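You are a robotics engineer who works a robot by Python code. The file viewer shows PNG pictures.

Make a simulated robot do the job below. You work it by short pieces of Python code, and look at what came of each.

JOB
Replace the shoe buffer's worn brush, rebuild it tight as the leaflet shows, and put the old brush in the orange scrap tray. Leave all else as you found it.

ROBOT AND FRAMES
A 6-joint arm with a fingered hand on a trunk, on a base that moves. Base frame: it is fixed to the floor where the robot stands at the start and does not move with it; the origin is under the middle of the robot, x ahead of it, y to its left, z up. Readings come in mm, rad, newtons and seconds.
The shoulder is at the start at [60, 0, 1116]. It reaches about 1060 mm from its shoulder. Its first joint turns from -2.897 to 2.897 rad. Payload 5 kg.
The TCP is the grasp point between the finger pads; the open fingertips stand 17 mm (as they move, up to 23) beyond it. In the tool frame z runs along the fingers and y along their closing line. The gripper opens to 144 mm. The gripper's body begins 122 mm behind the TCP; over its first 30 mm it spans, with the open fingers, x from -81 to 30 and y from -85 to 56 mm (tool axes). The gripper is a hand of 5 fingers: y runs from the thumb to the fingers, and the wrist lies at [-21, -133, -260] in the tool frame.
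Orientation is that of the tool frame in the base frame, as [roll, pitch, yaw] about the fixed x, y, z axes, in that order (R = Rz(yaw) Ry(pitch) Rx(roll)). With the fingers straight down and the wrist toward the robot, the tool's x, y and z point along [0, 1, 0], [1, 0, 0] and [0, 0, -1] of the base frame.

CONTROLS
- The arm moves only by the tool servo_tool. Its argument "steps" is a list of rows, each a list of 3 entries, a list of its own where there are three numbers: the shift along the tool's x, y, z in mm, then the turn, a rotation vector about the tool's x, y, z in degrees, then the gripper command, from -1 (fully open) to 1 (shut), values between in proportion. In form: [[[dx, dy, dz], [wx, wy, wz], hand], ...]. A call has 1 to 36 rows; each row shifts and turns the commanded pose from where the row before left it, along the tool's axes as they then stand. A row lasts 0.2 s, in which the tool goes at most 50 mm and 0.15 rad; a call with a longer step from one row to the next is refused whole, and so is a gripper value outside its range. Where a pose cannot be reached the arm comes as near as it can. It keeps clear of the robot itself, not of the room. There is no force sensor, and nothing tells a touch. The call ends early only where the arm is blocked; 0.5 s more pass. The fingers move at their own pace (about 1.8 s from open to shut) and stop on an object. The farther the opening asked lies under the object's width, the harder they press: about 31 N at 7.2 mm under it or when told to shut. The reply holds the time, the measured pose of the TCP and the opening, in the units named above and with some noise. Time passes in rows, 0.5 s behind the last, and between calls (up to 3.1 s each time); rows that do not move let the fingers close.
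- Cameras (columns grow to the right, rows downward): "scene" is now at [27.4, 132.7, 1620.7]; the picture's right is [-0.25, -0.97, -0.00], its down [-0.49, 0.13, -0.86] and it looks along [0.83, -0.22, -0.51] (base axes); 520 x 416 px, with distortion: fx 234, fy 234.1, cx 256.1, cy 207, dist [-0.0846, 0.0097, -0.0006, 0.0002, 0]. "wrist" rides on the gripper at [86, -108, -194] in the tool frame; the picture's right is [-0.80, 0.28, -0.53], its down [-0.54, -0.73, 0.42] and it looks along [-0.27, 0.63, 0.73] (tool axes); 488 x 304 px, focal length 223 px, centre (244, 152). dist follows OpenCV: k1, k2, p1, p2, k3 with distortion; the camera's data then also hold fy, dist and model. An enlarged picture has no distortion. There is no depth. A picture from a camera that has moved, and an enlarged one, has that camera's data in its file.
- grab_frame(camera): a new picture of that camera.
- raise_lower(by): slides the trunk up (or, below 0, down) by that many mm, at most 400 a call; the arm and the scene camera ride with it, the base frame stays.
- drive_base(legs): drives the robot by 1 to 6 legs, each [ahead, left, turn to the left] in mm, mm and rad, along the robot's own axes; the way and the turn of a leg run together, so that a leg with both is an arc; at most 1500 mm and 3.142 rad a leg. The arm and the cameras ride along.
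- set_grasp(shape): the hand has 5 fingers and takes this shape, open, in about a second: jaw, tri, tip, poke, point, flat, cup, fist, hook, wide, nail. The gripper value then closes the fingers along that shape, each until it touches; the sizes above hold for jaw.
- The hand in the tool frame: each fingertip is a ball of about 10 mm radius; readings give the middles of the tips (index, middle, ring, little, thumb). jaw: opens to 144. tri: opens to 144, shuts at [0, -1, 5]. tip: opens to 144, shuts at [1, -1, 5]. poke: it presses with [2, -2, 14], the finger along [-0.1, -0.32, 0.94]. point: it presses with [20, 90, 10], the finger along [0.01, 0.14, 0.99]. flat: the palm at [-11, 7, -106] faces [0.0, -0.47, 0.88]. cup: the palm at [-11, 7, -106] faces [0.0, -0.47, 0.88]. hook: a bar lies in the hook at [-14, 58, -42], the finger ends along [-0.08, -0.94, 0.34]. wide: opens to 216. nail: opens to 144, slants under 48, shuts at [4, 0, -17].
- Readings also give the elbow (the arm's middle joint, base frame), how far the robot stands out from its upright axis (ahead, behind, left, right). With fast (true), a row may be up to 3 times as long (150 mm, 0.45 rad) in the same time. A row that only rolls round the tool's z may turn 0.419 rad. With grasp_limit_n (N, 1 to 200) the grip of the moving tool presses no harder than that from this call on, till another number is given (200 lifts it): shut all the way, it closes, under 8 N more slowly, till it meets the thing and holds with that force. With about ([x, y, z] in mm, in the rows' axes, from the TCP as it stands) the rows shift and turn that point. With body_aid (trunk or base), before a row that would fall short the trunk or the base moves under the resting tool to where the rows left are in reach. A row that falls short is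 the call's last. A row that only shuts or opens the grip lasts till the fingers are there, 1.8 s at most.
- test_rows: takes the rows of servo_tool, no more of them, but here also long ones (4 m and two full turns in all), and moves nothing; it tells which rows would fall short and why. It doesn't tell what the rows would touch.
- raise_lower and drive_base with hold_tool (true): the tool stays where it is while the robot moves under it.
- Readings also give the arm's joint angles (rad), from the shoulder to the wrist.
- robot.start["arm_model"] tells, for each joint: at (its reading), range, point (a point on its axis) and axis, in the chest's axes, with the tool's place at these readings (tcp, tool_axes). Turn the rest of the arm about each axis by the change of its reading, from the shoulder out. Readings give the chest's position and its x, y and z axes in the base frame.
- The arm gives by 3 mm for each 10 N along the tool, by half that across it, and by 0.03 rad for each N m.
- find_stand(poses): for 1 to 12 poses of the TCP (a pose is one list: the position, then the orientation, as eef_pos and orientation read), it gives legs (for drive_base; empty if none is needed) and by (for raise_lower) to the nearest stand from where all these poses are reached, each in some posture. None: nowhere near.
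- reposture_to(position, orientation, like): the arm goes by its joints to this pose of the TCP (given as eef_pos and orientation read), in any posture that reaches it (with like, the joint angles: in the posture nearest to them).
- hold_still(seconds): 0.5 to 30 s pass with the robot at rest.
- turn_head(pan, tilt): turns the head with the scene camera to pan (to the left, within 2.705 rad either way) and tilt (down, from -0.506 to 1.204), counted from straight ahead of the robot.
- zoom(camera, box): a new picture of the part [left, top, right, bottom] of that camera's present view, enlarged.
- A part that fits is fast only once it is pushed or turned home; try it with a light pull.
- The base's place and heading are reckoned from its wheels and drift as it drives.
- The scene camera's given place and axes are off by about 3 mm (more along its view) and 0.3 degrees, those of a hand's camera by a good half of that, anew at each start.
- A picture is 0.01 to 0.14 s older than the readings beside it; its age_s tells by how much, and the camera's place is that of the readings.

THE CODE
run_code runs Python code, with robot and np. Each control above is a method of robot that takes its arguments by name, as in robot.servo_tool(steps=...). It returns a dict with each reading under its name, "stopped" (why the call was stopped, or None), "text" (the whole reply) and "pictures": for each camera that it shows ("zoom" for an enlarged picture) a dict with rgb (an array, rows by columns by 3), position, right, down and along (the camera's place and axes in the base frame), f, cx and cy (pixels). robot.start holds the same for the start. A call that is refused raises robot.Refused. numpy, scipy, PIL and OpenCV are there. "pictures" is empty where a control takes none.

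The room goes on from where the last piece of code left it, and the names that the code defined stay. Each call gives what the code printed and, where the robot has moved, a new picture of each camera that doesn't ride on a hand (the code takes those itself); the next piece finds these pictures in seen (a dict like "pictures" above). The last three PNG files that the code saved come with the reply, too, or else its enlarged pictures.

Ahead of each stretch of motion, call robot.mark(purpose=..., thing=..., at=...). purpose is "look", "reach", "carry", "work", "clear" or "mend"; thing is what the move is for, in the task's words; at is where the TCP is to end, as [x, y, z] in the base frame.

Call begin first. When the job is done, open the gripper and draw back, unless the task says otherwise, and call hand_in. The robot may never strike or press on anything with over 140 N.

Request:
begin()

```text
The code runs in /workdir/runs/start0.
clock: 0.0
eef_pos: [370.7, -299.6, 1131.4]
orientation: [-3.141, 0.002, 1.572]
opening: 143.6
shape: jaw
fingertips: [[9.1, 80.2, 5.2], [-15.9, 81.9, 5.7], [-39.5, 82.7, 0.0], [-60.3, 80.1, -25.7], [0.7, -83.6, 2.7]]
joint angles: [1.066, -0.22, 0.0, 2.079, 0.319, 1.223, -1.676]
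elbow: [41.6, 32.6, 1470.2]
trunk travel left (down, up): [-525.0, 65.0]
robot x, y, heading: [1.2, 0.3, 0.002]
stands out: [478.0, 319.0, 319.0, 388.0]
chest position: [-0.2, 0.1, 1116.2]
chest axes: [[1.0, 0.0, -0.0001], [0.0, 1.0, 0.0002], [0.0001, -0.0002, 1.0]]
head pan, tilt: [-0.255, 0.534]
at 0 s; pictures: scene
```

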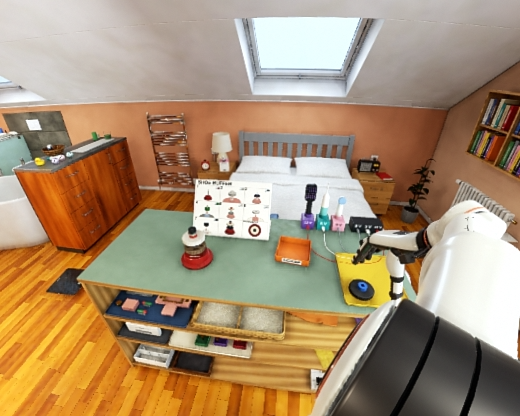

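```python
import numpy as np, cv2, json
from PIL import Image
print({k:v for k,v in robot.start.items() if k not in('pictures','text')})
def save(p,name):
    Image.fromarray(p['rgb']).save(name)
r=robot.zoom(camera='scene',box=[185,170,285,250]); z1=r['pictures']['zoom']; save(z1,'z1.png')
print({k:v for k,v in z1.items() if k!='rgb'}, z1['rgb'].shape)
r=robot.zoom(camera='scene',box=[160,215,240,279]); z2=r['pictures']['zoom']; save(z2,'z2.png')
r=robot.zoom(camera='scene',box=[265,175,425,315]); z3=r['pictures']['zoom']; save(z3,'z3.png')
```

```text
{'stopped': None, 'clock': 0.0, 'eef_pos': [370.7, -299.6, 1131.4], 'orientation': [-3.141, 0.002, 1.572], 'opening': 143.6, 'shape': 'jaw', 'fingertips': [[9.1, 80.2, 5.2], [-15.9, 81.9, 5.7], [-39.5, 82.7, 0.0], [-60.3, 80.1, -25.7], [0.7, -83.6, 2.7]], 'joint angles': [1.066, -0.22, 0.0, 2.079, 0.319, 1.223, -1.676], 'elbow': [41.6, 32.6, 1470.2], 'trunk travel left (down, up)': [-525.0, 65.0], 'robot x, y, heading': [1.2, 0.3, 0.002], 'stands out': [478.0, 319.0, 319.0, 388.0], 'chest position': [-0.2, 0.1, 1116.2], 'chest axes': [[1.0, 0.0, -0.0001], [0.0, 1.0, 0.0002], [0.0001, -0.0002, 1.0]], 'head pan, tilt': [-0.255, 0.534], 'arm_model': {'at': [1.06709, -0.21956, 0.0, 2.07851, 0.31957, 1.22313, -1.67552], 'range': [[-2.86234, 2.86234], [-1.46608, 2.05949], [0.0, 0.0], [0.03491, 2.56563], [-2.86234, 2.86234], [-2.86234, 2.86234], [-3.00197, 3.00197]], 'point': [[59.9, 0.2, -171.4], [59.9, 0.3, 0.2], [48.7, 20.5, 103.8], [41.1, 34.4, 354.0], [107.2, -85.6, 354.3], [236.3, -319.9, 275.1], [278.4, -319.9, 219.2]], 'axis': [[0.0001, -0.0002, -1.0], [0.8758, 0.4826, 0.0], [0.0, 0.0, 0.0], [0.8758, 0.4826, 0.0], [0.4628, -0.8398, -0.2838], [0.9887, -0.0909, 0.1189], [0.6018, -0.0006, -0.7986]], 'slides': [False, False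, False, False, False, False, False], 'tcp': [369.6, -298.8, 14.9], 'tool_axes': [[0.0004, 1.0, -0.0005], [1.0, -0.0004, 0.0], [0.0, -0.0005, -1.0]]}}
{'position': array([  27.4,  132.7, 1620.7]), 'right': array([-2.520e-01, -9.677e-01, -2.000e-04]), 'down': array([-0.4934,  0.1286, -0.8602]), 'along': array([ 0.8325, -0.2167, -0.5099]), 'f': 1205.9, 'cx': 370.4, 'cy': 192.7, 'age_s': 0.014} (417, 520, 3)
at 0 s; pictures: z1.png, z2.png, z3.png
```

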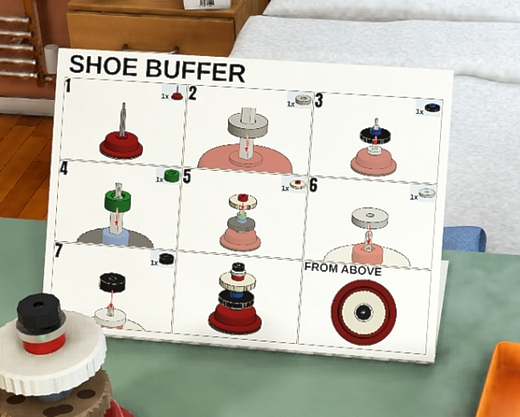

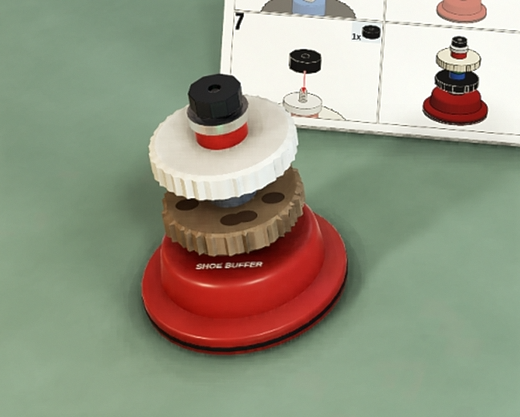

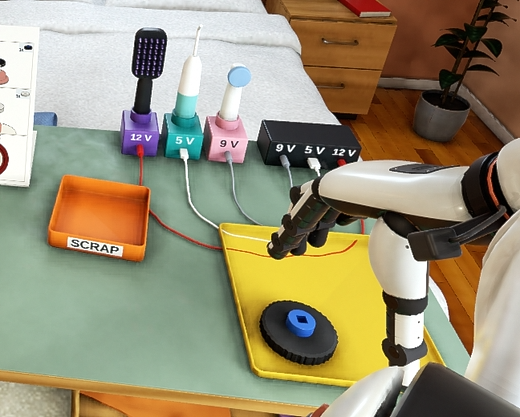

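```python
def Z(box,name,cam='scene',up=2):
    r=robot.zoom(camera=cam,box=box); z=r['pictures']['zoom']
    im=Image.fromarray(z['rgb']); im=im.resize((im.width*up,im.height*up),Image.LANCZOS); im.save(name)
    return z
a=Z([193,180,243,220],'z1.png')
b=Z([228,180,278,220],'z2.png')
c=Z([190,206,240,246],'z3.png')
```

```text
at 0 s; pictures: z1.png, z2.png, z3.png
```

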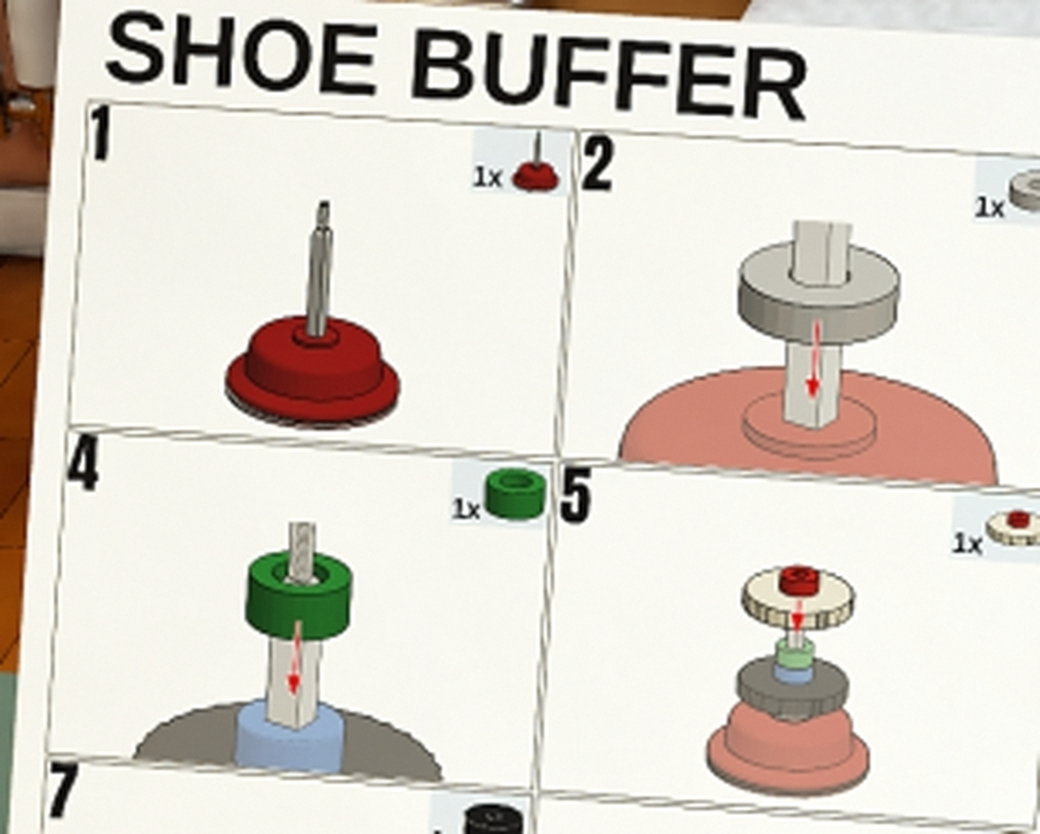

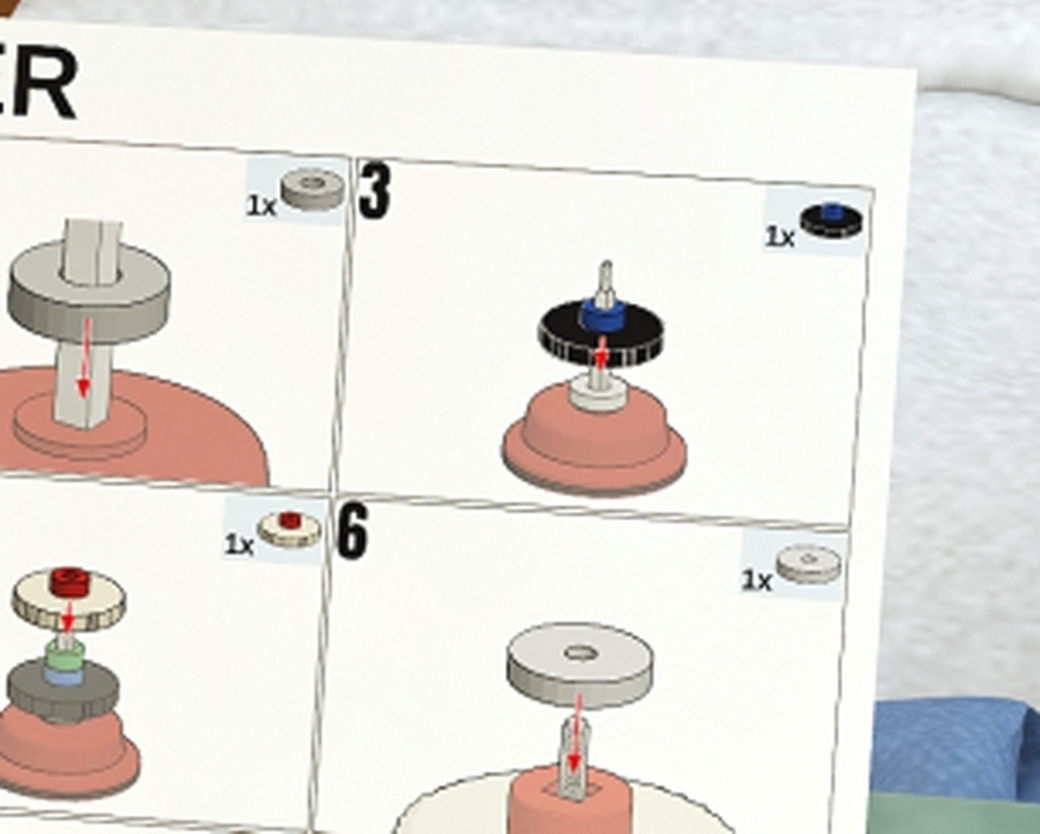

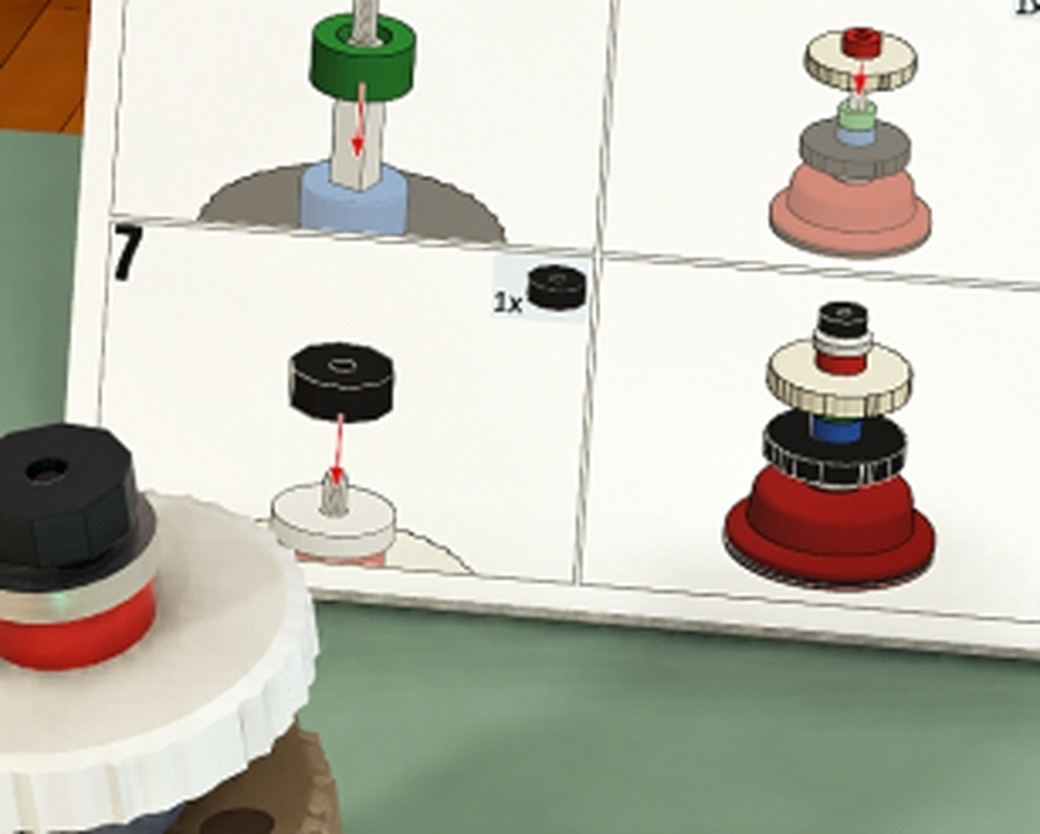

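```python
zb=Z([172,222,222,272],'z1.png')
zn=Z([340,272,385,310],'z2.png')
r=robot.grab_frame(camera='wrist'); w0=r['pictures']['wrist']
Image.fromarray(w0['rgb']).resize((976,608),Image.LANCZOS).save('z3.png')
for p in (zb,zn,w0): print({k:v for k,v in p.items() if k!='rgb'}, p['rgb'].shape)
print(r['text'])
```

```text
{'position': array([  27.4,  132.7, 1620.7]), 'right': array([-2.520e-01, -9.677e-01, -2.000e-04]), 'down': array([-0.4934,  0.1286, -0.8602]), 'along': array([ 0.8325, -0.2167, -0.5099]), 'f': 1907.2, 'cx': 748.2, 'cy': -122.8, 'age_s': 0.014} (417, 520, 3)
{'position': array([  27.4,  132.7, 1620.7]), 'right': array([-2.520e-01, -9.677e-01, -2.000e-04]), 'down': array([-0.4934,  0.1286, -0.8602]), 'along': array([ 0.8325, -0.2167, -0.5099]), 'f': 2347.7, 'cx': -843.9, 'cy': -663.7, 'age_s': 0.014} (417, 520, 3)
{'position': array([ 261.1, -212.8, 1324.4]), 'right': array([ 0.2848, -0.7961,  0.5339]), 'down': array([-0.725 , -0.5432, -0.4232]), 'along': array([ 0.6271, -0.2666, -0.7319]), 'f': 222.7, 'cx': 244.0, 'cy': 152.0, 'age_s': 0.028} (304, 488, 3)
taken
at 0 s; pictures: z1.png, z2.png, z3.png
```

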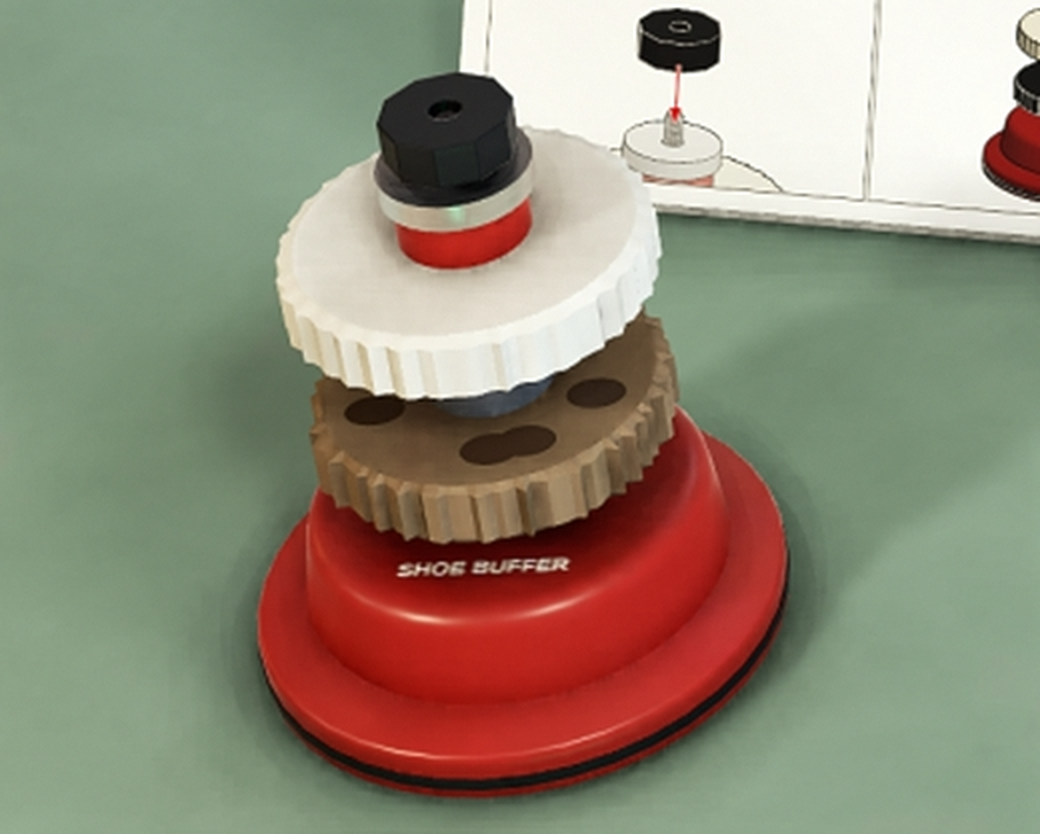

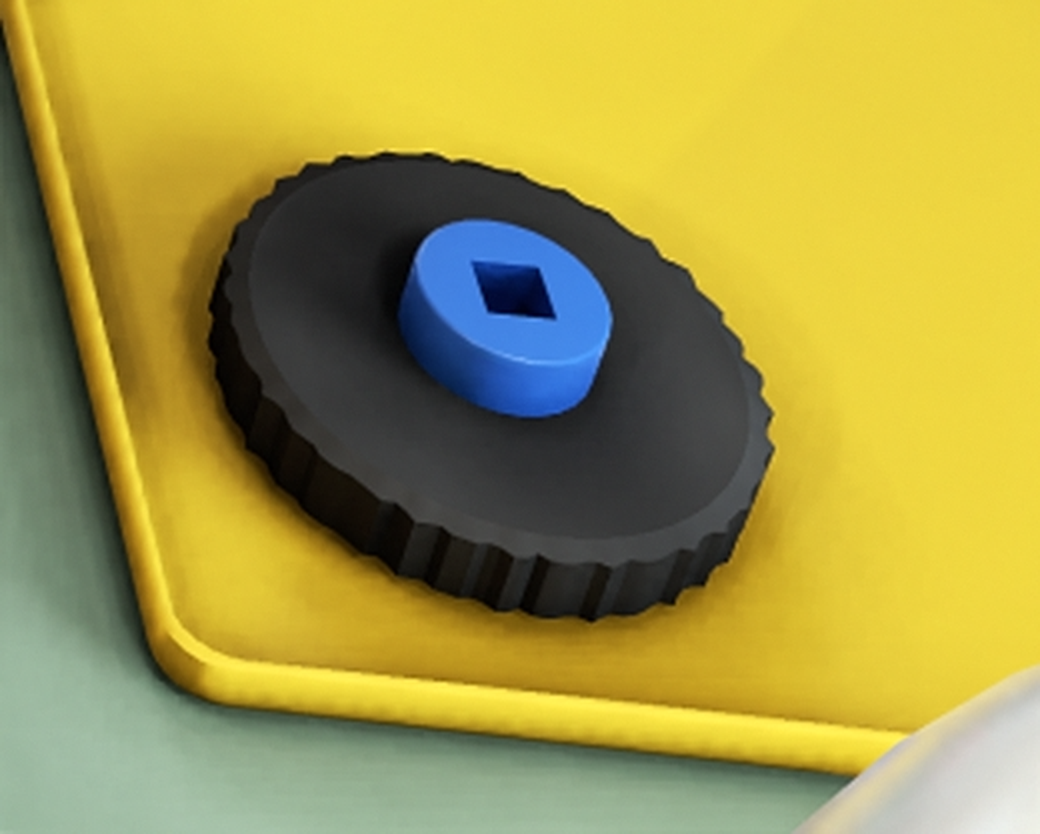

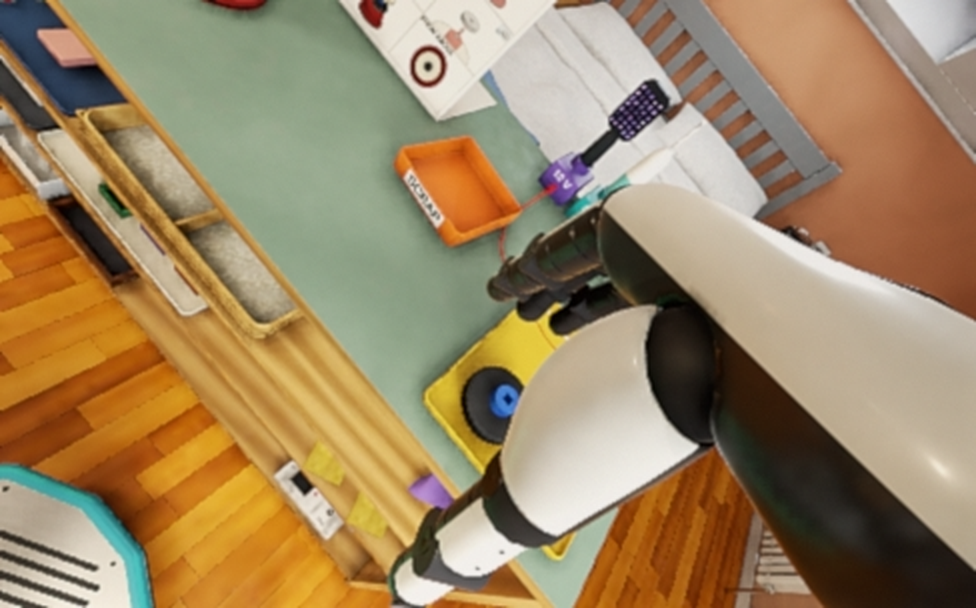

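```python
def ray(p,u,v,up=1):
    # u,v in (possibly upscaled) pixel index coords
    u=(u+0.5)/up-0.5; v=(v+0.5)/up-0.5
    d=np.array(p['along'])+np.array(p['right'])*(u-p['cx'])/p['f']+np.array(p['down'])*(v-p['cy'])/p['f']
    return np.array(p['position'],float), d/np.linalg.norm(d)
def onz(p,u,v,z,up=1):
    o,d=ray(p,u,v,up); return o+d*(z-o[2])/d[2]
def proj(p,X,up=1):
    X=np.asarray(X,float)-np.array(p['position'])
    z=X@np.array(p['along'])
    u=p['cx']+p['f']*(X@np.array(p['right']))/z; v=p['cy']+p['f']*(X@np.array(p['down']))/z
    return np.stack([(u+0.5)*up-0.5,(v+0.5)*up-0.5],-1)
def tri(rays):
    A=np.zeros((3,3));b=np.zeros(3)
    for o,d in rays:
        M=np.eye(3)-np.outer(d,d);A+=M;b+=M@o
    X=np.linalg.solve(A,b)
    return X,[float(np.linalg.norm(np.cross(X-o,d))) for o,d in rays]
wa=Z([205,170,285,230],'z1.png','wrist')
wb=Z([185,55,285,130],'z2.png','wrist')
st=Z([268,228,318,272],'z3.png')
for p in (wa,wb,st): print({k:v for k,v in p.items() if k!='rgb'}, p['rgb'].shape)
```

```text
{'position': array([ 261.1, -212.8, 1324.4]), 'right': array([ 0.2848, -0.7961,  0.5339]), 'down': array([-0.725 , -0.5432, -0.4232]), 'along': array([ 0.6271, -0.2666, -0.7319]), 'f': 1128.1, 'cx': 238.9, 'cy': -91.2, 'age_s': 0.028} (304, 488, 3)
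{'position': array([ 261.1, -212.8, 1324.4]), 'right': array([ 0.2848, -0.7961,  0.5339]), 'down': array([-0.725 , -0.5432, -0.4232]), 'along': array([ 0.6271, -0.2666, -0.7319]), 'f': 902.5, 'cx': 280.5, 'cy': 393.2, 'age_s': 0.028} (304, 488, 3)
{'position': array([  27.4,  132.7, 1620.7]), 'right': array([-2.520e-01, -9.677e-01, -2.000e-04]), 'down': array([-0.4934,  0.1286, -0.8602]), 'along': array([ 0.8325, -0.2167, -0.5099]), 'f': 2176.7, 'cx': -86.9, 'cy': -195.4, 'age_s': 0.014} (417, 520, 3)
at 0 s; pictures: z1.png, z2.png, z3.png
```

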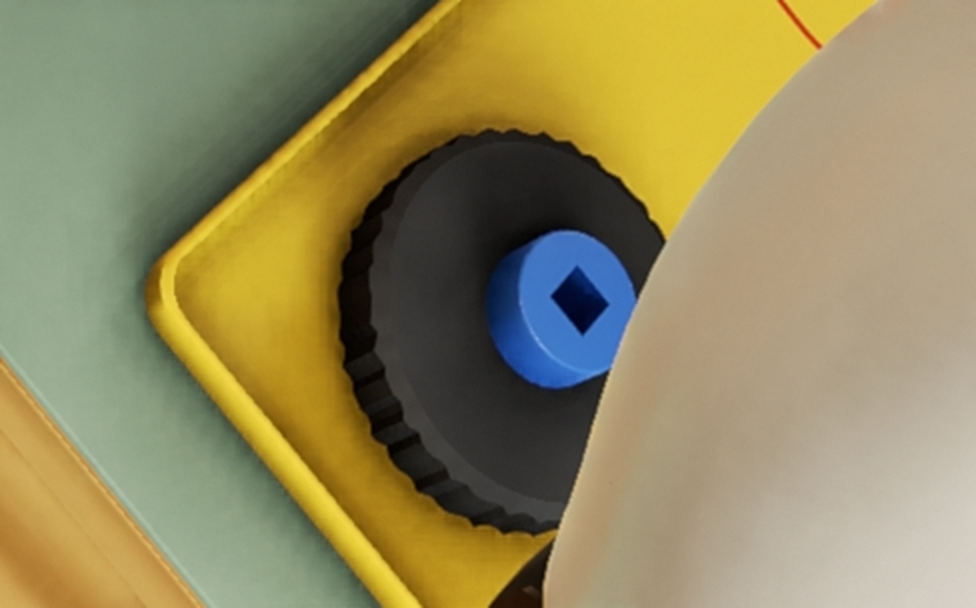

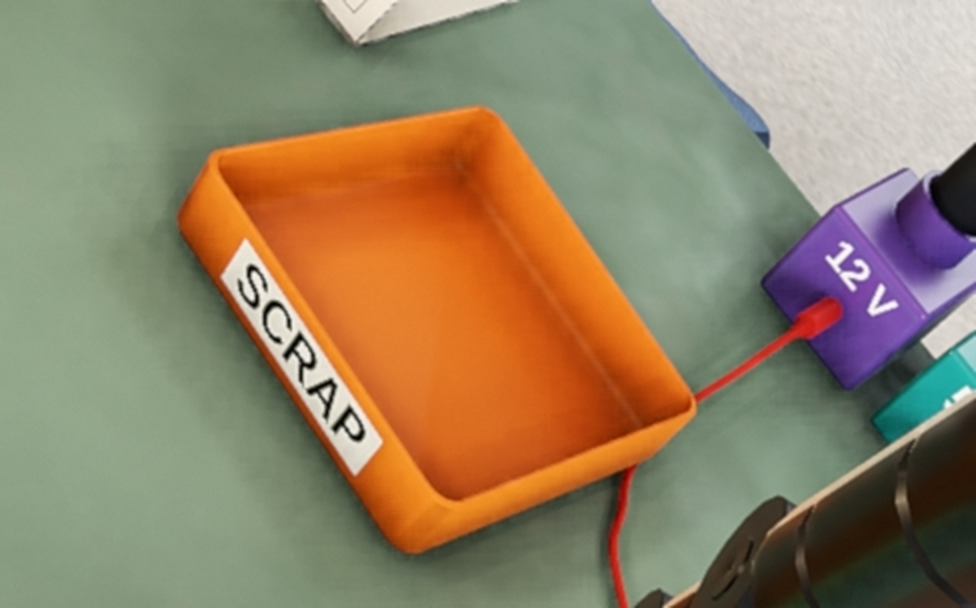

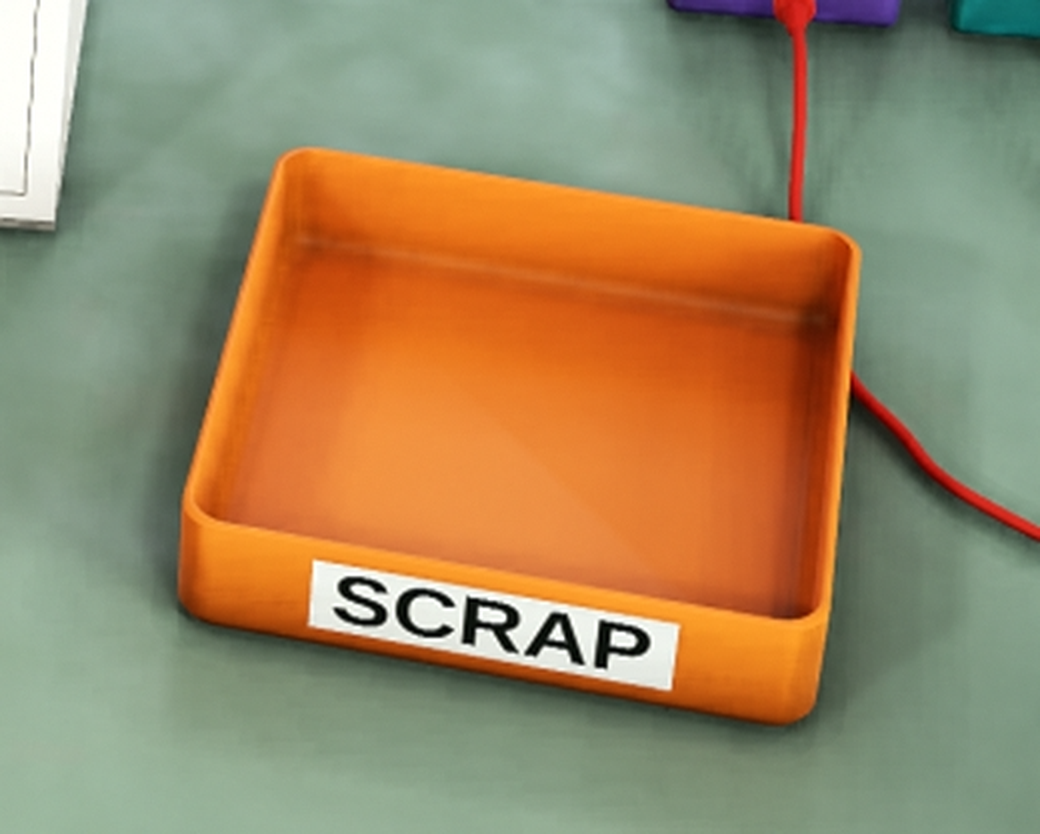

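```python
np.set_printoptions(precision=1,suppress=True)
for n,(a,b) in dict(tl=((312,560),(245,238)),tr=((679,624),(383,442)),br=((671,690),(356,475)),bl=((308,626),(220,277)), frb=((795,725),(412,553))).items():
    print(n,tri([ray(st,*a,2),ray(wb,*b,2)]))
print('hole',tri([ray(zn,514,290,2),ray(wa,580,300,2)]))
for a,b in [((472,260),(577,265)),((540,265),(608,302)),((556,319),(584,335)),((489,314),(550,297))]:
    print(tri([ray(zn,*a,2),ray(wa,*b,2)]))
print('ycorner',tri([ray(zn,185,670,2),ray(wa,160,300,2)]))
```

```text
tl (array([ 780.3, -187.6,  868.8]), [1.5229159953292533, 1.5229159953295406])
tr (array([ 737.9, -267. ,  867.4]), [1.419258711464562, 1.4192587114648758])
br (array([ 737.7, -267. ,  845.9]), [1.569042159138274, 1.5690421591380028])
bl (array([ 779.6, -187.5,  847.2]), [1.3509706237356758, 1.350970623735716])
frb (array([ 736.1, -301.5,  828.9]), [2.991774763121923, 2.991774763122085])
hole (array([ 537.6, -452.5,  867.3]), [1.1776943894628584, 1.1776943894627714])
(array([ 544.9, -447.9,  869. ]), [1.0929518456161675, 1.0929518456162692])
(array([ 538.4, -457.7,  872.1]), [1.2195116012735663, 1.219511601273467])
(array([ 530.8, -457.7,  865. ]), [1.2140308983439363, 1.2140308983438712])
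(array([ 534.3, -444.6,  866.4]), [1.1527276556777128, 1.1527276556777177])
ycorner (array([ 498.6, -361.5,  830.6]), [0.15066748444962763, 0.15066748444959874])
at 0 s; pictures: none, as the robot has not moved
```

```python
from scipy.optimize import least_squares
def fitc(p,pts,z,up=2):
    P=np.array([onz(p,u,v,z,up)[:2] for u,v in pts])
    f=lambda q:np.linalg.norm(P-q[:2],axis=1)-q[2]
    s=least_squares(f,[*P.mean(0),30]); return s.x,np.abs(s.fun).max()
blk=[(263,665),(290,722),(350,760),(420,781),(480,786),(560,776),(640,748),(720,700),(770,637),(787,580)]
for z in (830,835,840): print(z,fitc(zb,blk,z))
for z in range(960,1060,10): print(z,onz(zb,445,108,z,2))
s0=robot.start['pictures']['scene']
print({k:v for k,v in s0.items() if k!='rgb'})
def undist(u,v):
    K=np.array([[234,0,256.1],[0,234.1,207],[0,0,1]]);D=np.array([-0.0846,0.0097,-0.0006,0.0002,0])
    return cv2.undistortPoints(np.array([[[u,v]]],float),K,D)[0,0]
def sray(p,u,v):
    x,y=undist(u,v); d=np.array(p['along'])+x*np.array(p['right'])+y*np.array(p['down']); return np.array(p['position']),d/np.linalg.norm(d)
def sonz(p,u,v,z):
    o,d=sray(p,u,v); return o+d*(z-o[2])/d[2]
for uv in [(78,279),(146,209),(200,299),(300,309),(370,317),(415,298),(385,232),(272,220),(193,231),(268,240),(335,253),(347,305),(385,256)]: print(uv,sonz(s0,*uv,832))
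```

```text
830 (array([918.1, 197.3,  76.3]), np.float64(0.9080365301325202))
835 (array([912.4, 196.9,  75.8]), np.float64(0.9022945521874988))
840 (array([906.8, 196.5,  75.3]), np.float64(0.8965525727109025))
960 [987.2 202.3 960. ]
970 [972.7 201.2 970. ]
980 [958.1 200.2 980. ]
990 [943.6 199.1 990. ]
1000 [ 929.1  198.1 1000. ]
1010 [ 914.6  197.  1010. ]
1020 [ 900.   195.9 1020. ]
1030 [ 885.5  194.9 1030. ]
1040 [ 871.   193.8 1040. ]
1050 [ 856.4  192.8 1050. ]
{'position': array([  27.4,  132.7, 1620.7]), 'right': array([-0.3, -1. , -0. ]), 'down': array([-0.5,  0.1, -0.9]), 'along': array([ 0.8, -0.2, -0.5]), 'f': 234.0, 'cx': 256.1, 'cy': 207.0, 'fy': 234.1, 'dist': array([-0.1,  0. , -0. ,  0. ,  0. ]), 'model': 'radial', 'age_s': 0.014}
(78, 279) [899.2 739.3 832. ]
(146, 209) [1474.   511.8  832. ]
(200, 299) [670.2 198.5 832. ]
(300, 309) [ 526.7 -171.9  832. ]
(370, 317) [ 419.6 -412.9  832. ]
(415, 298) [ 437.3 -650.8  832. ]
(385, 232) [ 856.5 -846.1  832. ]
(272, 220) [1141.7 -256.7  832. ]
(193, 231) [1147.1  211.   832. ]
(268, 240) [ 964.1 -176.9  832. ]
(335, 253) [ 777.7 -471.2  832. ]
(347, 305) [ 492.2 -358.1  832. ]
(385, 256) [ 688.1 -704.2  832. ]
at 0 s; pictures: none, as the robot has not moved
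```

```python
from scipy.spatial.transform import Rotation as Rot
np.set_printoptions(precision=2,suppress=True,linewidth=150)
AM=robot.start['arm_model']
Q0=np.array(AM['at']); PT=np.array(AM['point']); AX=np.array(AM['axis']); RG=np.array(AM['range'])
TCP0=np.array(AM['tcp']); R0=np.array(AM['tool_axes']).T
IDX=[0,1,3,4,5,6]
def fk(q,full=False):
    R=np.eye(3);t=np.zeros(3);pts=[];axs=[]
    for i in IDX:
        pts.append(R@PT[i]+t);axs.append(R@AX[i])
        Ri=Rot.from_rotvec(AX[i]/np.linalg.norm(AX[i])*(q[i]-Q0[i])).as_matrix()
        t=t+R@(PT[i]-Ri@PT[i]);R=R@Ri
    if full: return R@TCP0+t,R@R0,np.array(pts),np.array(axs)
    return R@TCP0+t,R@R0
def ik(p,R,q,it=60):
    q=q.copy()
    for _ in range(it):
        P,Rr,pts,axs=fk(q,True)
        e=np.r_[(p-P)/300,Rot.from_matrix(R@Rr.T).as_rotvec()]
        J=np.vstack([np.cross(axs,P-pts).T/300,axs.T])
        if np.linalg.norm(e)<1e-4: break
        dq=np.linalg.solve(J.T@J+1e-4*np.eye(6),J.T@e); n=np.abs(dq).max()
        if n>0.2: dq*=0.2/n
        q[IDX]+=dq; q=np.clip(q,RG[:,0],RG[:,1])
    return q,np.linalg.norm(e)<2e-3,np.linalg.svd(J)[1][-1]
def Rdown(a):
    # a: heading (deg) of the tool's y (thumb->fingers) in the base frame
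    a=np.radians(a); y=np.array([np.cos(a),np.sin(a),0]); z=np.array([0,0,-1.]); return np.c_[np.cross(y,z),y,z]
def yawrange(p,a0=0):
    q=Q0.copy(); P,_=fk(q)
    for s in np.linspace(0,1,12): q,ok,sv=ik(P+(p-P)*s,Rdown(a0*s),q)
    if not ok: return None
    out=[]
    for sg in (-1,1):
        qq=q.copy();a=a0
        while abs(a-a0)<300:
            q2,ok,sv=ik(p,Rdown(a+sg*5),qq)
            if not ok or np.abs(q2-qq).max()>0.3: break
            qq=q2;a+=sg*5
        out.append((a,qq))
    return q,out
for dz in (-170,-105,0,100):
  for r in (500,600,700,800):
    res=yawrange(np.array([60+r,0,dz]))
    print(dz,r,None if res is None else (res[0],res[1][0][0],res[1][1][0],res[1][0][1],res[1][1][1]))
```

```text
-170 500 (array([ 0.06,  0.03,  0.  ,  2.33,  0.21,  0.17, -0.33]), 0, 0, array([ 0.06,  0.03,  0.  ,  2.33,  0.21,  0.17, -0.33]), array([ 0.06,  0.03,  0.  ,  2.33,  0.21,  0.17, -0.33]))
-170 600 (array([ 0.05,  0.27,  0.  ,  2.02,  0.07,  0.24, -0.23]), 0, 0, array([ 0.05,  0.27,  0.  ,  2.02,  0.07,  0.24, -0.23]), array([ 0.05,  0.27,  0.  ,  2.02,  0.07,  0.24, -0.23]))
-170 700 (array([ 0.04,  0.51,  0.  ,  1.66, -0.02,  0.38, -0.19]), -120, 100, array([-0.17,  1.24,  0.  ,  0.41, -1.46,  2.45,  1.25]), array([ 0.17,  1.19,  0.  ,  0.49, -0.1 ,  2.08, -2.62]))
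-170 800 (array([ 0.03,  0.78,  0.  ,  1.21, -0.11,  0.58, -0.21]), -75, 60, array([-0.16,  1.19,  0.  ,  0.49, -1.17,  1.71,  1.03]), array([ 0.17,  1.31,  0.  ,  0.26,  0.13,  1.62, -1.77]))
-105 500 (array([ 0.06, -0.09,  0.  ,  2.26,  0.02,  0.37, -0.25]), 0, 120, array([ 0.06, -0.09,  0.  ,  2.26,  0.02,  0.37, -0.25]), array([ 0.18,  0.51,  0.  ,  1.5 , -0.15,  1.94, -3.  ]))
-105 600 (array([ 0.05,  0.17,  0.  ,  1.96, -0.03,  0.42, -0.22]), -160, 115, array([-0.09,  0.94,  0.  ,  0.77, -1.43,  2.81,  1.6 ]), array([ 0.16,  0.79,  0.  ,  1.04, -0.19,  2.09, -2.92]))
-105 700 (array([ 0.04,  0.43,  0.  ,  1.61, -0.08,  0.53, -0.21]), -115, 95, array([-0.17,  1.15,  0.  ,  0.4 , -1.56,  2.52,  1.07]), array([ 0.18,  1.11,  0.  ,  0.49, -0.1 ,  2.12, -2.52]))
-105 800 (array([ 0.03,  0.72,  0.  ,  1.15, -0.15,  0.73, -0.24]), -70, 55, array([-0.16,  1.1 ,  0.  ,  0.5 , -1.17,  1.73,  0.9 ]), array([ 0.16,  1.2 ,  0.  ,  0.32,  0.11,  1.62, -1.65]))
0 500 (array([ 0.06, -0.2 ,  0.  ,  2.1 , -0.12,  0.7 , -0.28]), -165, 115, array([-0.09,  0.54,  0.  ,  1.19, -1.38,  2.83,  1.68]), array([ 0.19,  0.41,  0.  ,  1.37, -0.24,  2.18, -2.97]))
0 600 (array([ 0.05,  0.07,  0.  ,  1.81, -0.13,  0.71, -0.26]), -130, 110, array([-0.17,  0.74,  0.  ,  0.86, -1.61,  2.72,  1.18]), array([ 0.18,  0.73,  0.  ,  0.88, -0.29,  2.33, -2.89]))
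0 700 (array([ 0.04,  0.35,  0.  ,  1.45, -0.17,  0.8 , -0.27]), -100, 85, array([-0.19,  0.97,  0.  ,  0.48, -1.56,  2.42,  0.86]), array([ 0.19,  1.09,  0.  ,  0.26, -0.16,  2.28, -2.34]))
0 800 (array([ 0.03,  0.69,  0.  ,  0.95, -0.24,  1.  , -0.31]), -55, 40, array([-0.14,  0.94,  0.  ,  0.52, -1.08,  1.66,  0.62]), array([ 0.14,  1.01,  0.  ,  0.4 ,  0.03,  1.55, -1.32]))
100 500 (array([ 0.06, -0.24,  0.  ,  1.89, -0.22,  0.99, -0.34]), -125, 110, array([-0.21,  0.36,  0.  ,  1.2 , -1.69,  2.77,  1.06]), array([ 0.21,  0.38,  0.  ,  1.17, -0.38,  2.46, -2.97]))
100 600 (array([ 0.05,  0.05,  0.  ,  1.6 , -0.23,  0.99, -0.33]), -110, 105, array([-0.21,  0.63,  0.  ,  0.81, -1.75,  2.7 ,  0.8 ]), array([ 0.19,  0.79,  0.  ,  0.54, -0.56,  2.77, -2.99]))
100 700 (array([ 0.04,  0.35,  0.  ,  1.22, -0.26,  1.09, -0.34]), -80, 65, array([-0.19,  0.8 ,  0.  ,  0.51, -1.46,  2.24,  0.63]), array([ 0.19,  0.89,  0.  ,  0.37, -0.08,  2.08, -1.89]))
100 800 (array([ 0.03,  0.79,  0.  ,  0.53, -0.37,  1.39, -0.43]), -30, 15, array([-0.07,  0.89,  0.  ,  0.36, -0.83,  1.61,  0.1 ]), array([ 0.08,  0.96,  0.  ,  0.24, -0.26,  1.59, -0.8 ]))
at 0 s; pictures: none, as the robot has not moved
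```

```python
nn=np.array([0.923,-0.384,0]);tt=np.array([0.384,0.923,0])
for uv in [(131,366),(220,379),(310,391)]: X=sonz(s0,*uv,0); print(uv,X,X@nn)
sa=Z([180,290,340,400],'z1.png')
wc=Z([20,40,240,290],'z2.png','wrist')
for dz in (-276,-200,-100,0):
    print(dz,yawrange(np.array([660,0,dz]),70)[0],[o[0] for o in yawrange(np.array([660,0,dz]),70)[1]])
```

```text
(131, 366) [908.35 748.03   0.  ] 551.1659756453855
(220, 379) [705.19 188.     0.  ] 578.7016819907309
(310, 391) [ 499.68 -323.5     0.  ] 585.4306323805773
-276 [ 0.23  0.73  0.    1.6   0.55  1.08 -2.31] [5, 120]
-200 [ 0.23  0.61  0.    1.59  0.45  1.19 -2.23] [10, 120]
-100 [ 0.23  0.49  0.    1.51  0.32  1.37 -2.14] [-160, 115]
0 [ 0.23  0.42  0.    1.36  0.19  1.59 -2.07] [-130, 110]
at 0 s; pictures: z1.png, z2.png
```

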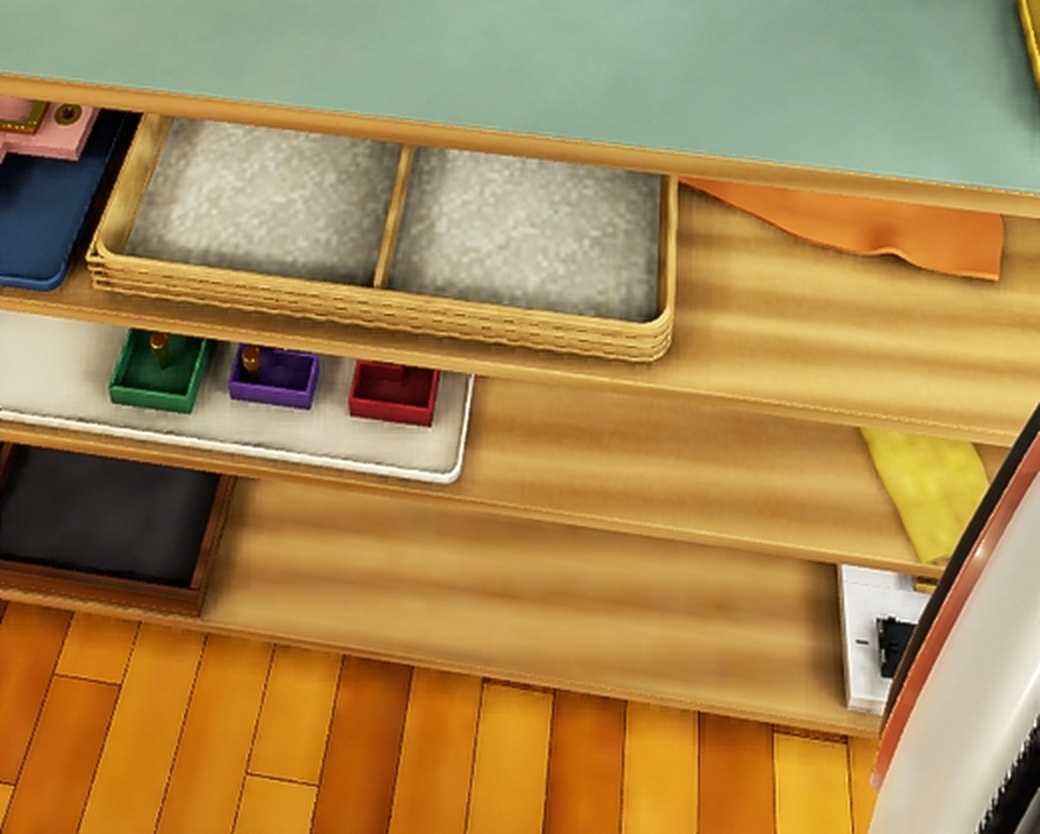

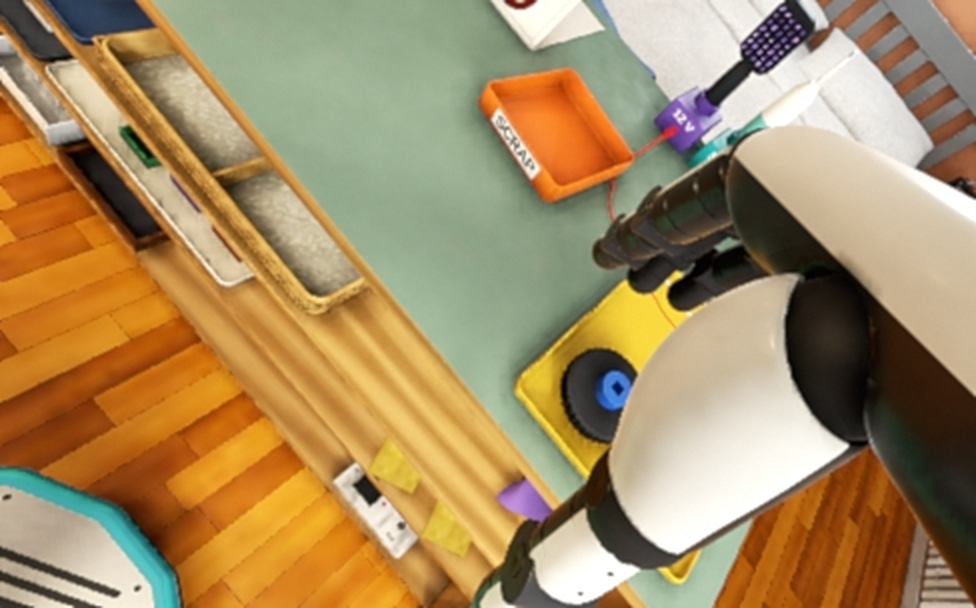

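```python
th=-0.394; tg=(185*nn+205*tt)[:2]
V=np.array([[np.sin(th)/th,-(1-np.cos(th))/th],[(1-np.cos(th))/th,np.sin(th)/th]])
tw=np.linalg.solve(V,tg); print(tg,tw)
robot.mark(purpose='reach',thing="shoe buffer's nut",at=[476,-301,1131])
r=robot.drive_base(legs=[[float(tw[0]),float(tw[1]),th]]); print(r['text'])
r=robot.turn_head(pan=0.25,tilt=0.85); print(r['text'])
```

```text
[249.47 118.17] [222.96 165.79]
clock: 2.1
eef_pos: [480.6, -298.1, 1130.6]
orientation: [-3.141, 0.0, 1.178]
opening: 143.6
shape: jaw
fingertips: [[9.1, 80.2, 5.2], [-15.9, 81.9, 5.7], [-39.5, 82.7, 0.0], [-60.3, 80.1, -25.7], [0.7, -83.6, 2.7]]
joint angles: [1.068, -0.22, 0.0, 2.079, 0.319, 1.223, -1.676]
elbow: [305.9, 138.7, 1470.2]
trunk travel left (down, up): [-525.0, 65.0]
robot x, y, heading: [255.0, 118.0, -0.394]
stands out: [477.0, 319.0, 319.0, 388.0]
chest position: [254.7, 120.8, 1116.4]
chest axes: [[0.9231, -0.3846, 0.0002], [0.3846, 0.9231, 0.0004], [-0.0004, -0.0003, 1.0]]
head pan, tilt: [-0.255, 0.534]
clock: 3.4
eef_pos: [480.7, -296.8, 1130.7]
orientation: [-3.141, 0.0, 1.178]
opening: 143.6
shape: jaw
fingertips: [[9.1, 80.2, 5.2], [-15.9, 81.9, 5.7], [-39.5, 82.7, 0.0], [-60.3, 80.1, -25.7], [0.7, -83.6, 2.7]]
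joint angles: [1.068, -0.22, 0.0, 2.079, 0.319, 1.223, -1.676]
elbow: [305.9, 138.7, 1470.2]
trunk travel left (down, up): [-525.0, 65.0]
robot x, y, heading: [255.1, 118.0, -0.394]
stands out: [478.0, 319.0, 319.0, 388.0]
chest position: [255.2, 120.8, 1116.4]
chest axes: [[0.9233, -0.3842, -0.0001], [0.3842, 0.9233, 0.0002], [0.0, -0.0003, 1.0]]
head pan, tilt: [0.248, 0.852]
at 3 s; pictures: scene
```

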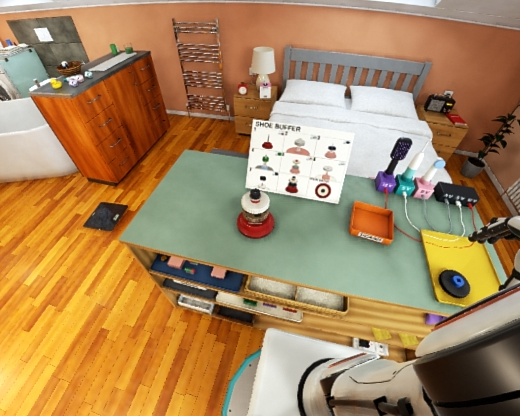

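```python
s1=seen['scene']
zb1=Z([225,184,287,240],'z1.png')
zn1=Z([432,265,477,301],'z2.png')
st1=Z([340,195,405,250],'z3.png')
for p in (zb1,zn1,st1): print({k:v for k,v in p.items() if k!='rgb'}, p['rgb'].shape)
```

```text
{'position': array([ 335.9,  276. , 1593.9]), 'right': array([-0.15, -0.99, -0.  ]), 'down': array([-0.74,  0.11, -0.66]), 'along': array([ 0.65, -0.1 , -0.75]), 'f': 1739.0, 'cx': 260.6, 'cy': 171.4, 'age_s': 0.021} (417, 520, 3)
{'position': array([ 335.9,  276. , 1593.9]), 'right': array([-0.15, -0.99, -0.  ]), 'down': array([-0.74,  0.11, -0.66]), 'along': array([ 0.65, -0.1 , -0.75]), 'f': 2122.2, 'cx': -1686.7, 'cy': -540.0, 'age_s': 0.021} (417, 520, 3)
{'position': array([ 335.9,  276. , 1593.9]), 'right': array([-0.15, -0.99, -0.  ]), 'down': array([-0.74,  0.11, -0.66]), 'along': array([ 0.65, -0.1 , -0.75]), 'f': 1708.9, 'cx': -615.2, 'cy': 90.3, 'age_s': 0.021} (417, 520, 3)
at 3 s; pictures: z1.png, z2.png, z3.png
```

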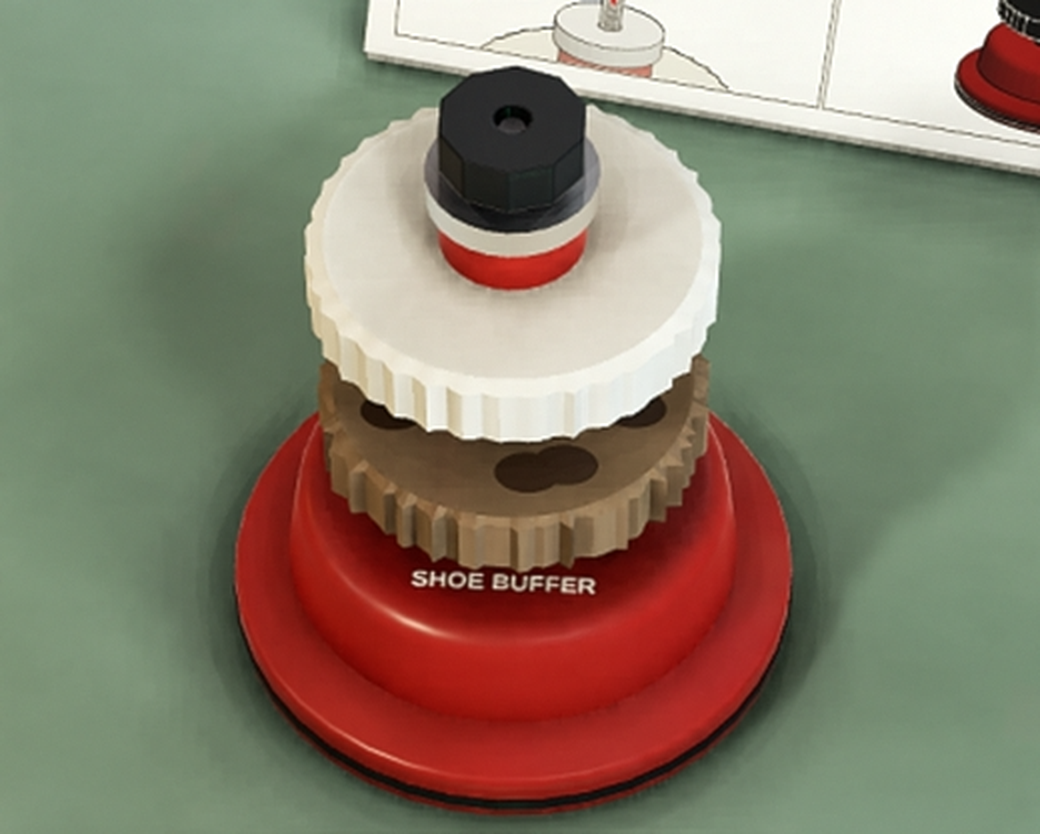

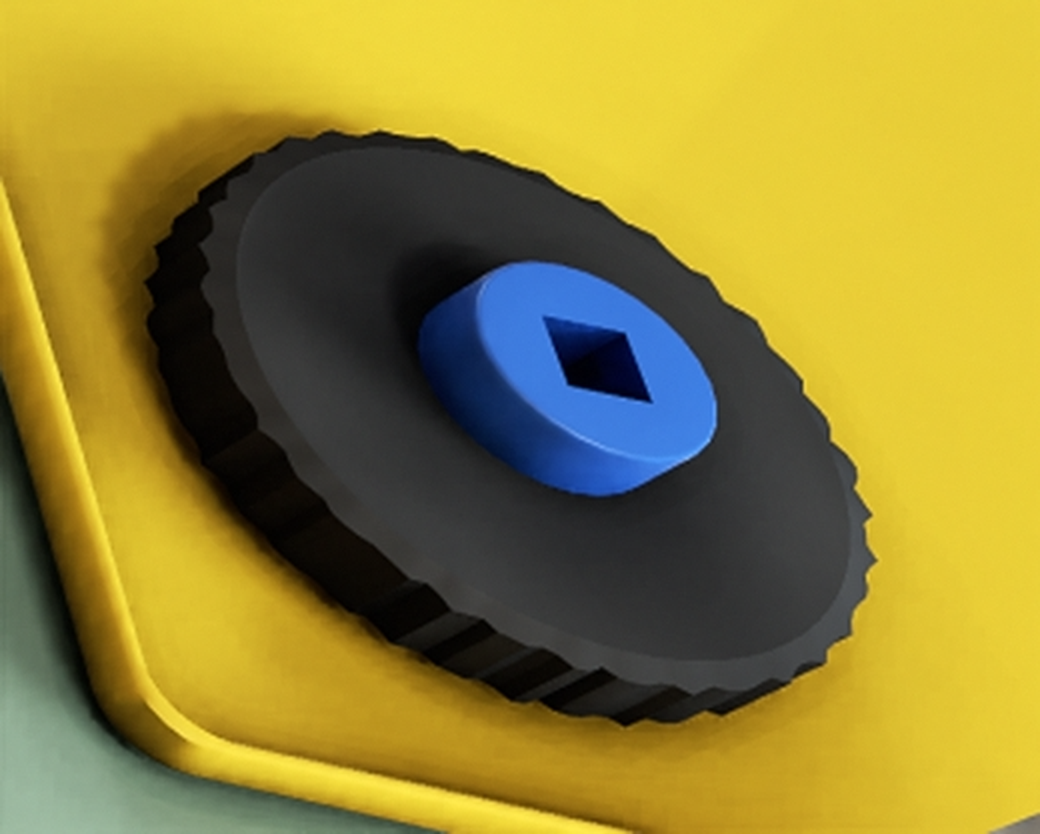

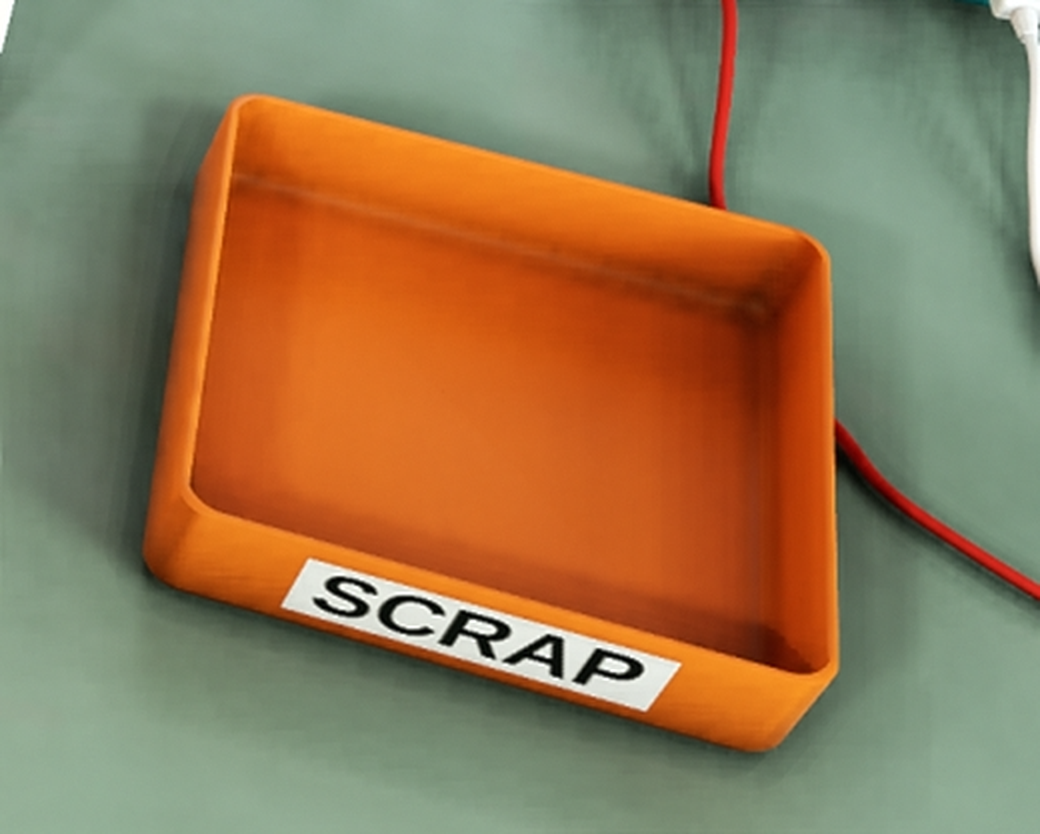

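```python
print('nut top',tri([ray(zb,445,108,2),ray(zb1,512,118,2)]))
print('hole',tri([ray(zn,514,290,2),ray(zn1,596,359,2)]),tri([ray(wa,580,300,2),ray(zn1,596,359,2)]))
for n,(a,b,c) in dict(tl=((312,560),(245,238),(309,558)),tr=((679,624),(383,442),(681,662)),br=((671,690),(356,475),(647,711)),bl=((308,626),(220,277),(281,607))).items():
    print(n,tri([ray(st,*a,2),ray(st1,*c,2)]),tri([ray(wb,*b,2),ray(st1,*c,2)]))
blk1=[(240,625),(262,682),(300,730),(350,768),(420,795),(500,805),(580,799),(650,778),(720,733),(765,680),(787,625)]
for z in (830,835,840): print(z,fitc(zb1,blk1,z))
r=robot.grab_frame(camera='wrist'); w1=r['pictures']['wrist']
Image.fromarray(w1['rgb']).resize((976,608),Image.LANCZOS).save('z3.png')
```

```text
nut top (array([ 903.12,  195.5 , 1018.53]), [0.8460139113863862, 0.8460139113865185])
hole (array([ 528.63, -443.81,  879.12]), [0.5221366182908224, 0.5221366182906175]) (array([ 529.61, -444.59,  880.4 ]), [1.283724549594445, 1.283724549594743])
tl (array([ 777.23, -186.85,  870.7 ]), [0.8745854856976576, 0.8745854856974045]) (array([ 777.91, -187.68,  871.97]), [0.7908507304964703, 0.7908507304963864])
tr (array([ 734.17, -265.54,  870.18]), [0.7853181303207383, 0.7853181303207384]) (array([ 734.99, -266.51,  871.14]), [0.8074574157813813, 0.8074574157814922])
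br (array([ 733.19, -265.21,  849.26]), [0.7122206435112326, 0.7122206435113579]) (array([ 734.23, -266.34,  850.19]), [1.0694073022122184, 1.0694073022122927])
bl (array([ 777.2 , -187.08,  848.58]), [0.7999886368070923, 0.7999886368070018]) (array([ 777.61, -187.6 ,  850.02]), [0.6630719410748519, 0.6630719410750415])
830 (array([914.81, 193.46,  76.82]), np.float64(0.6642208270963437))
835 (array([911.02, 194.  ,  76.32]), np.float64(0.6598732631103417))
840 (array([907.23, 194.54,  75.81]), np.float64(0.6555256989487646))
at 3 s; pictures: z3.png
```

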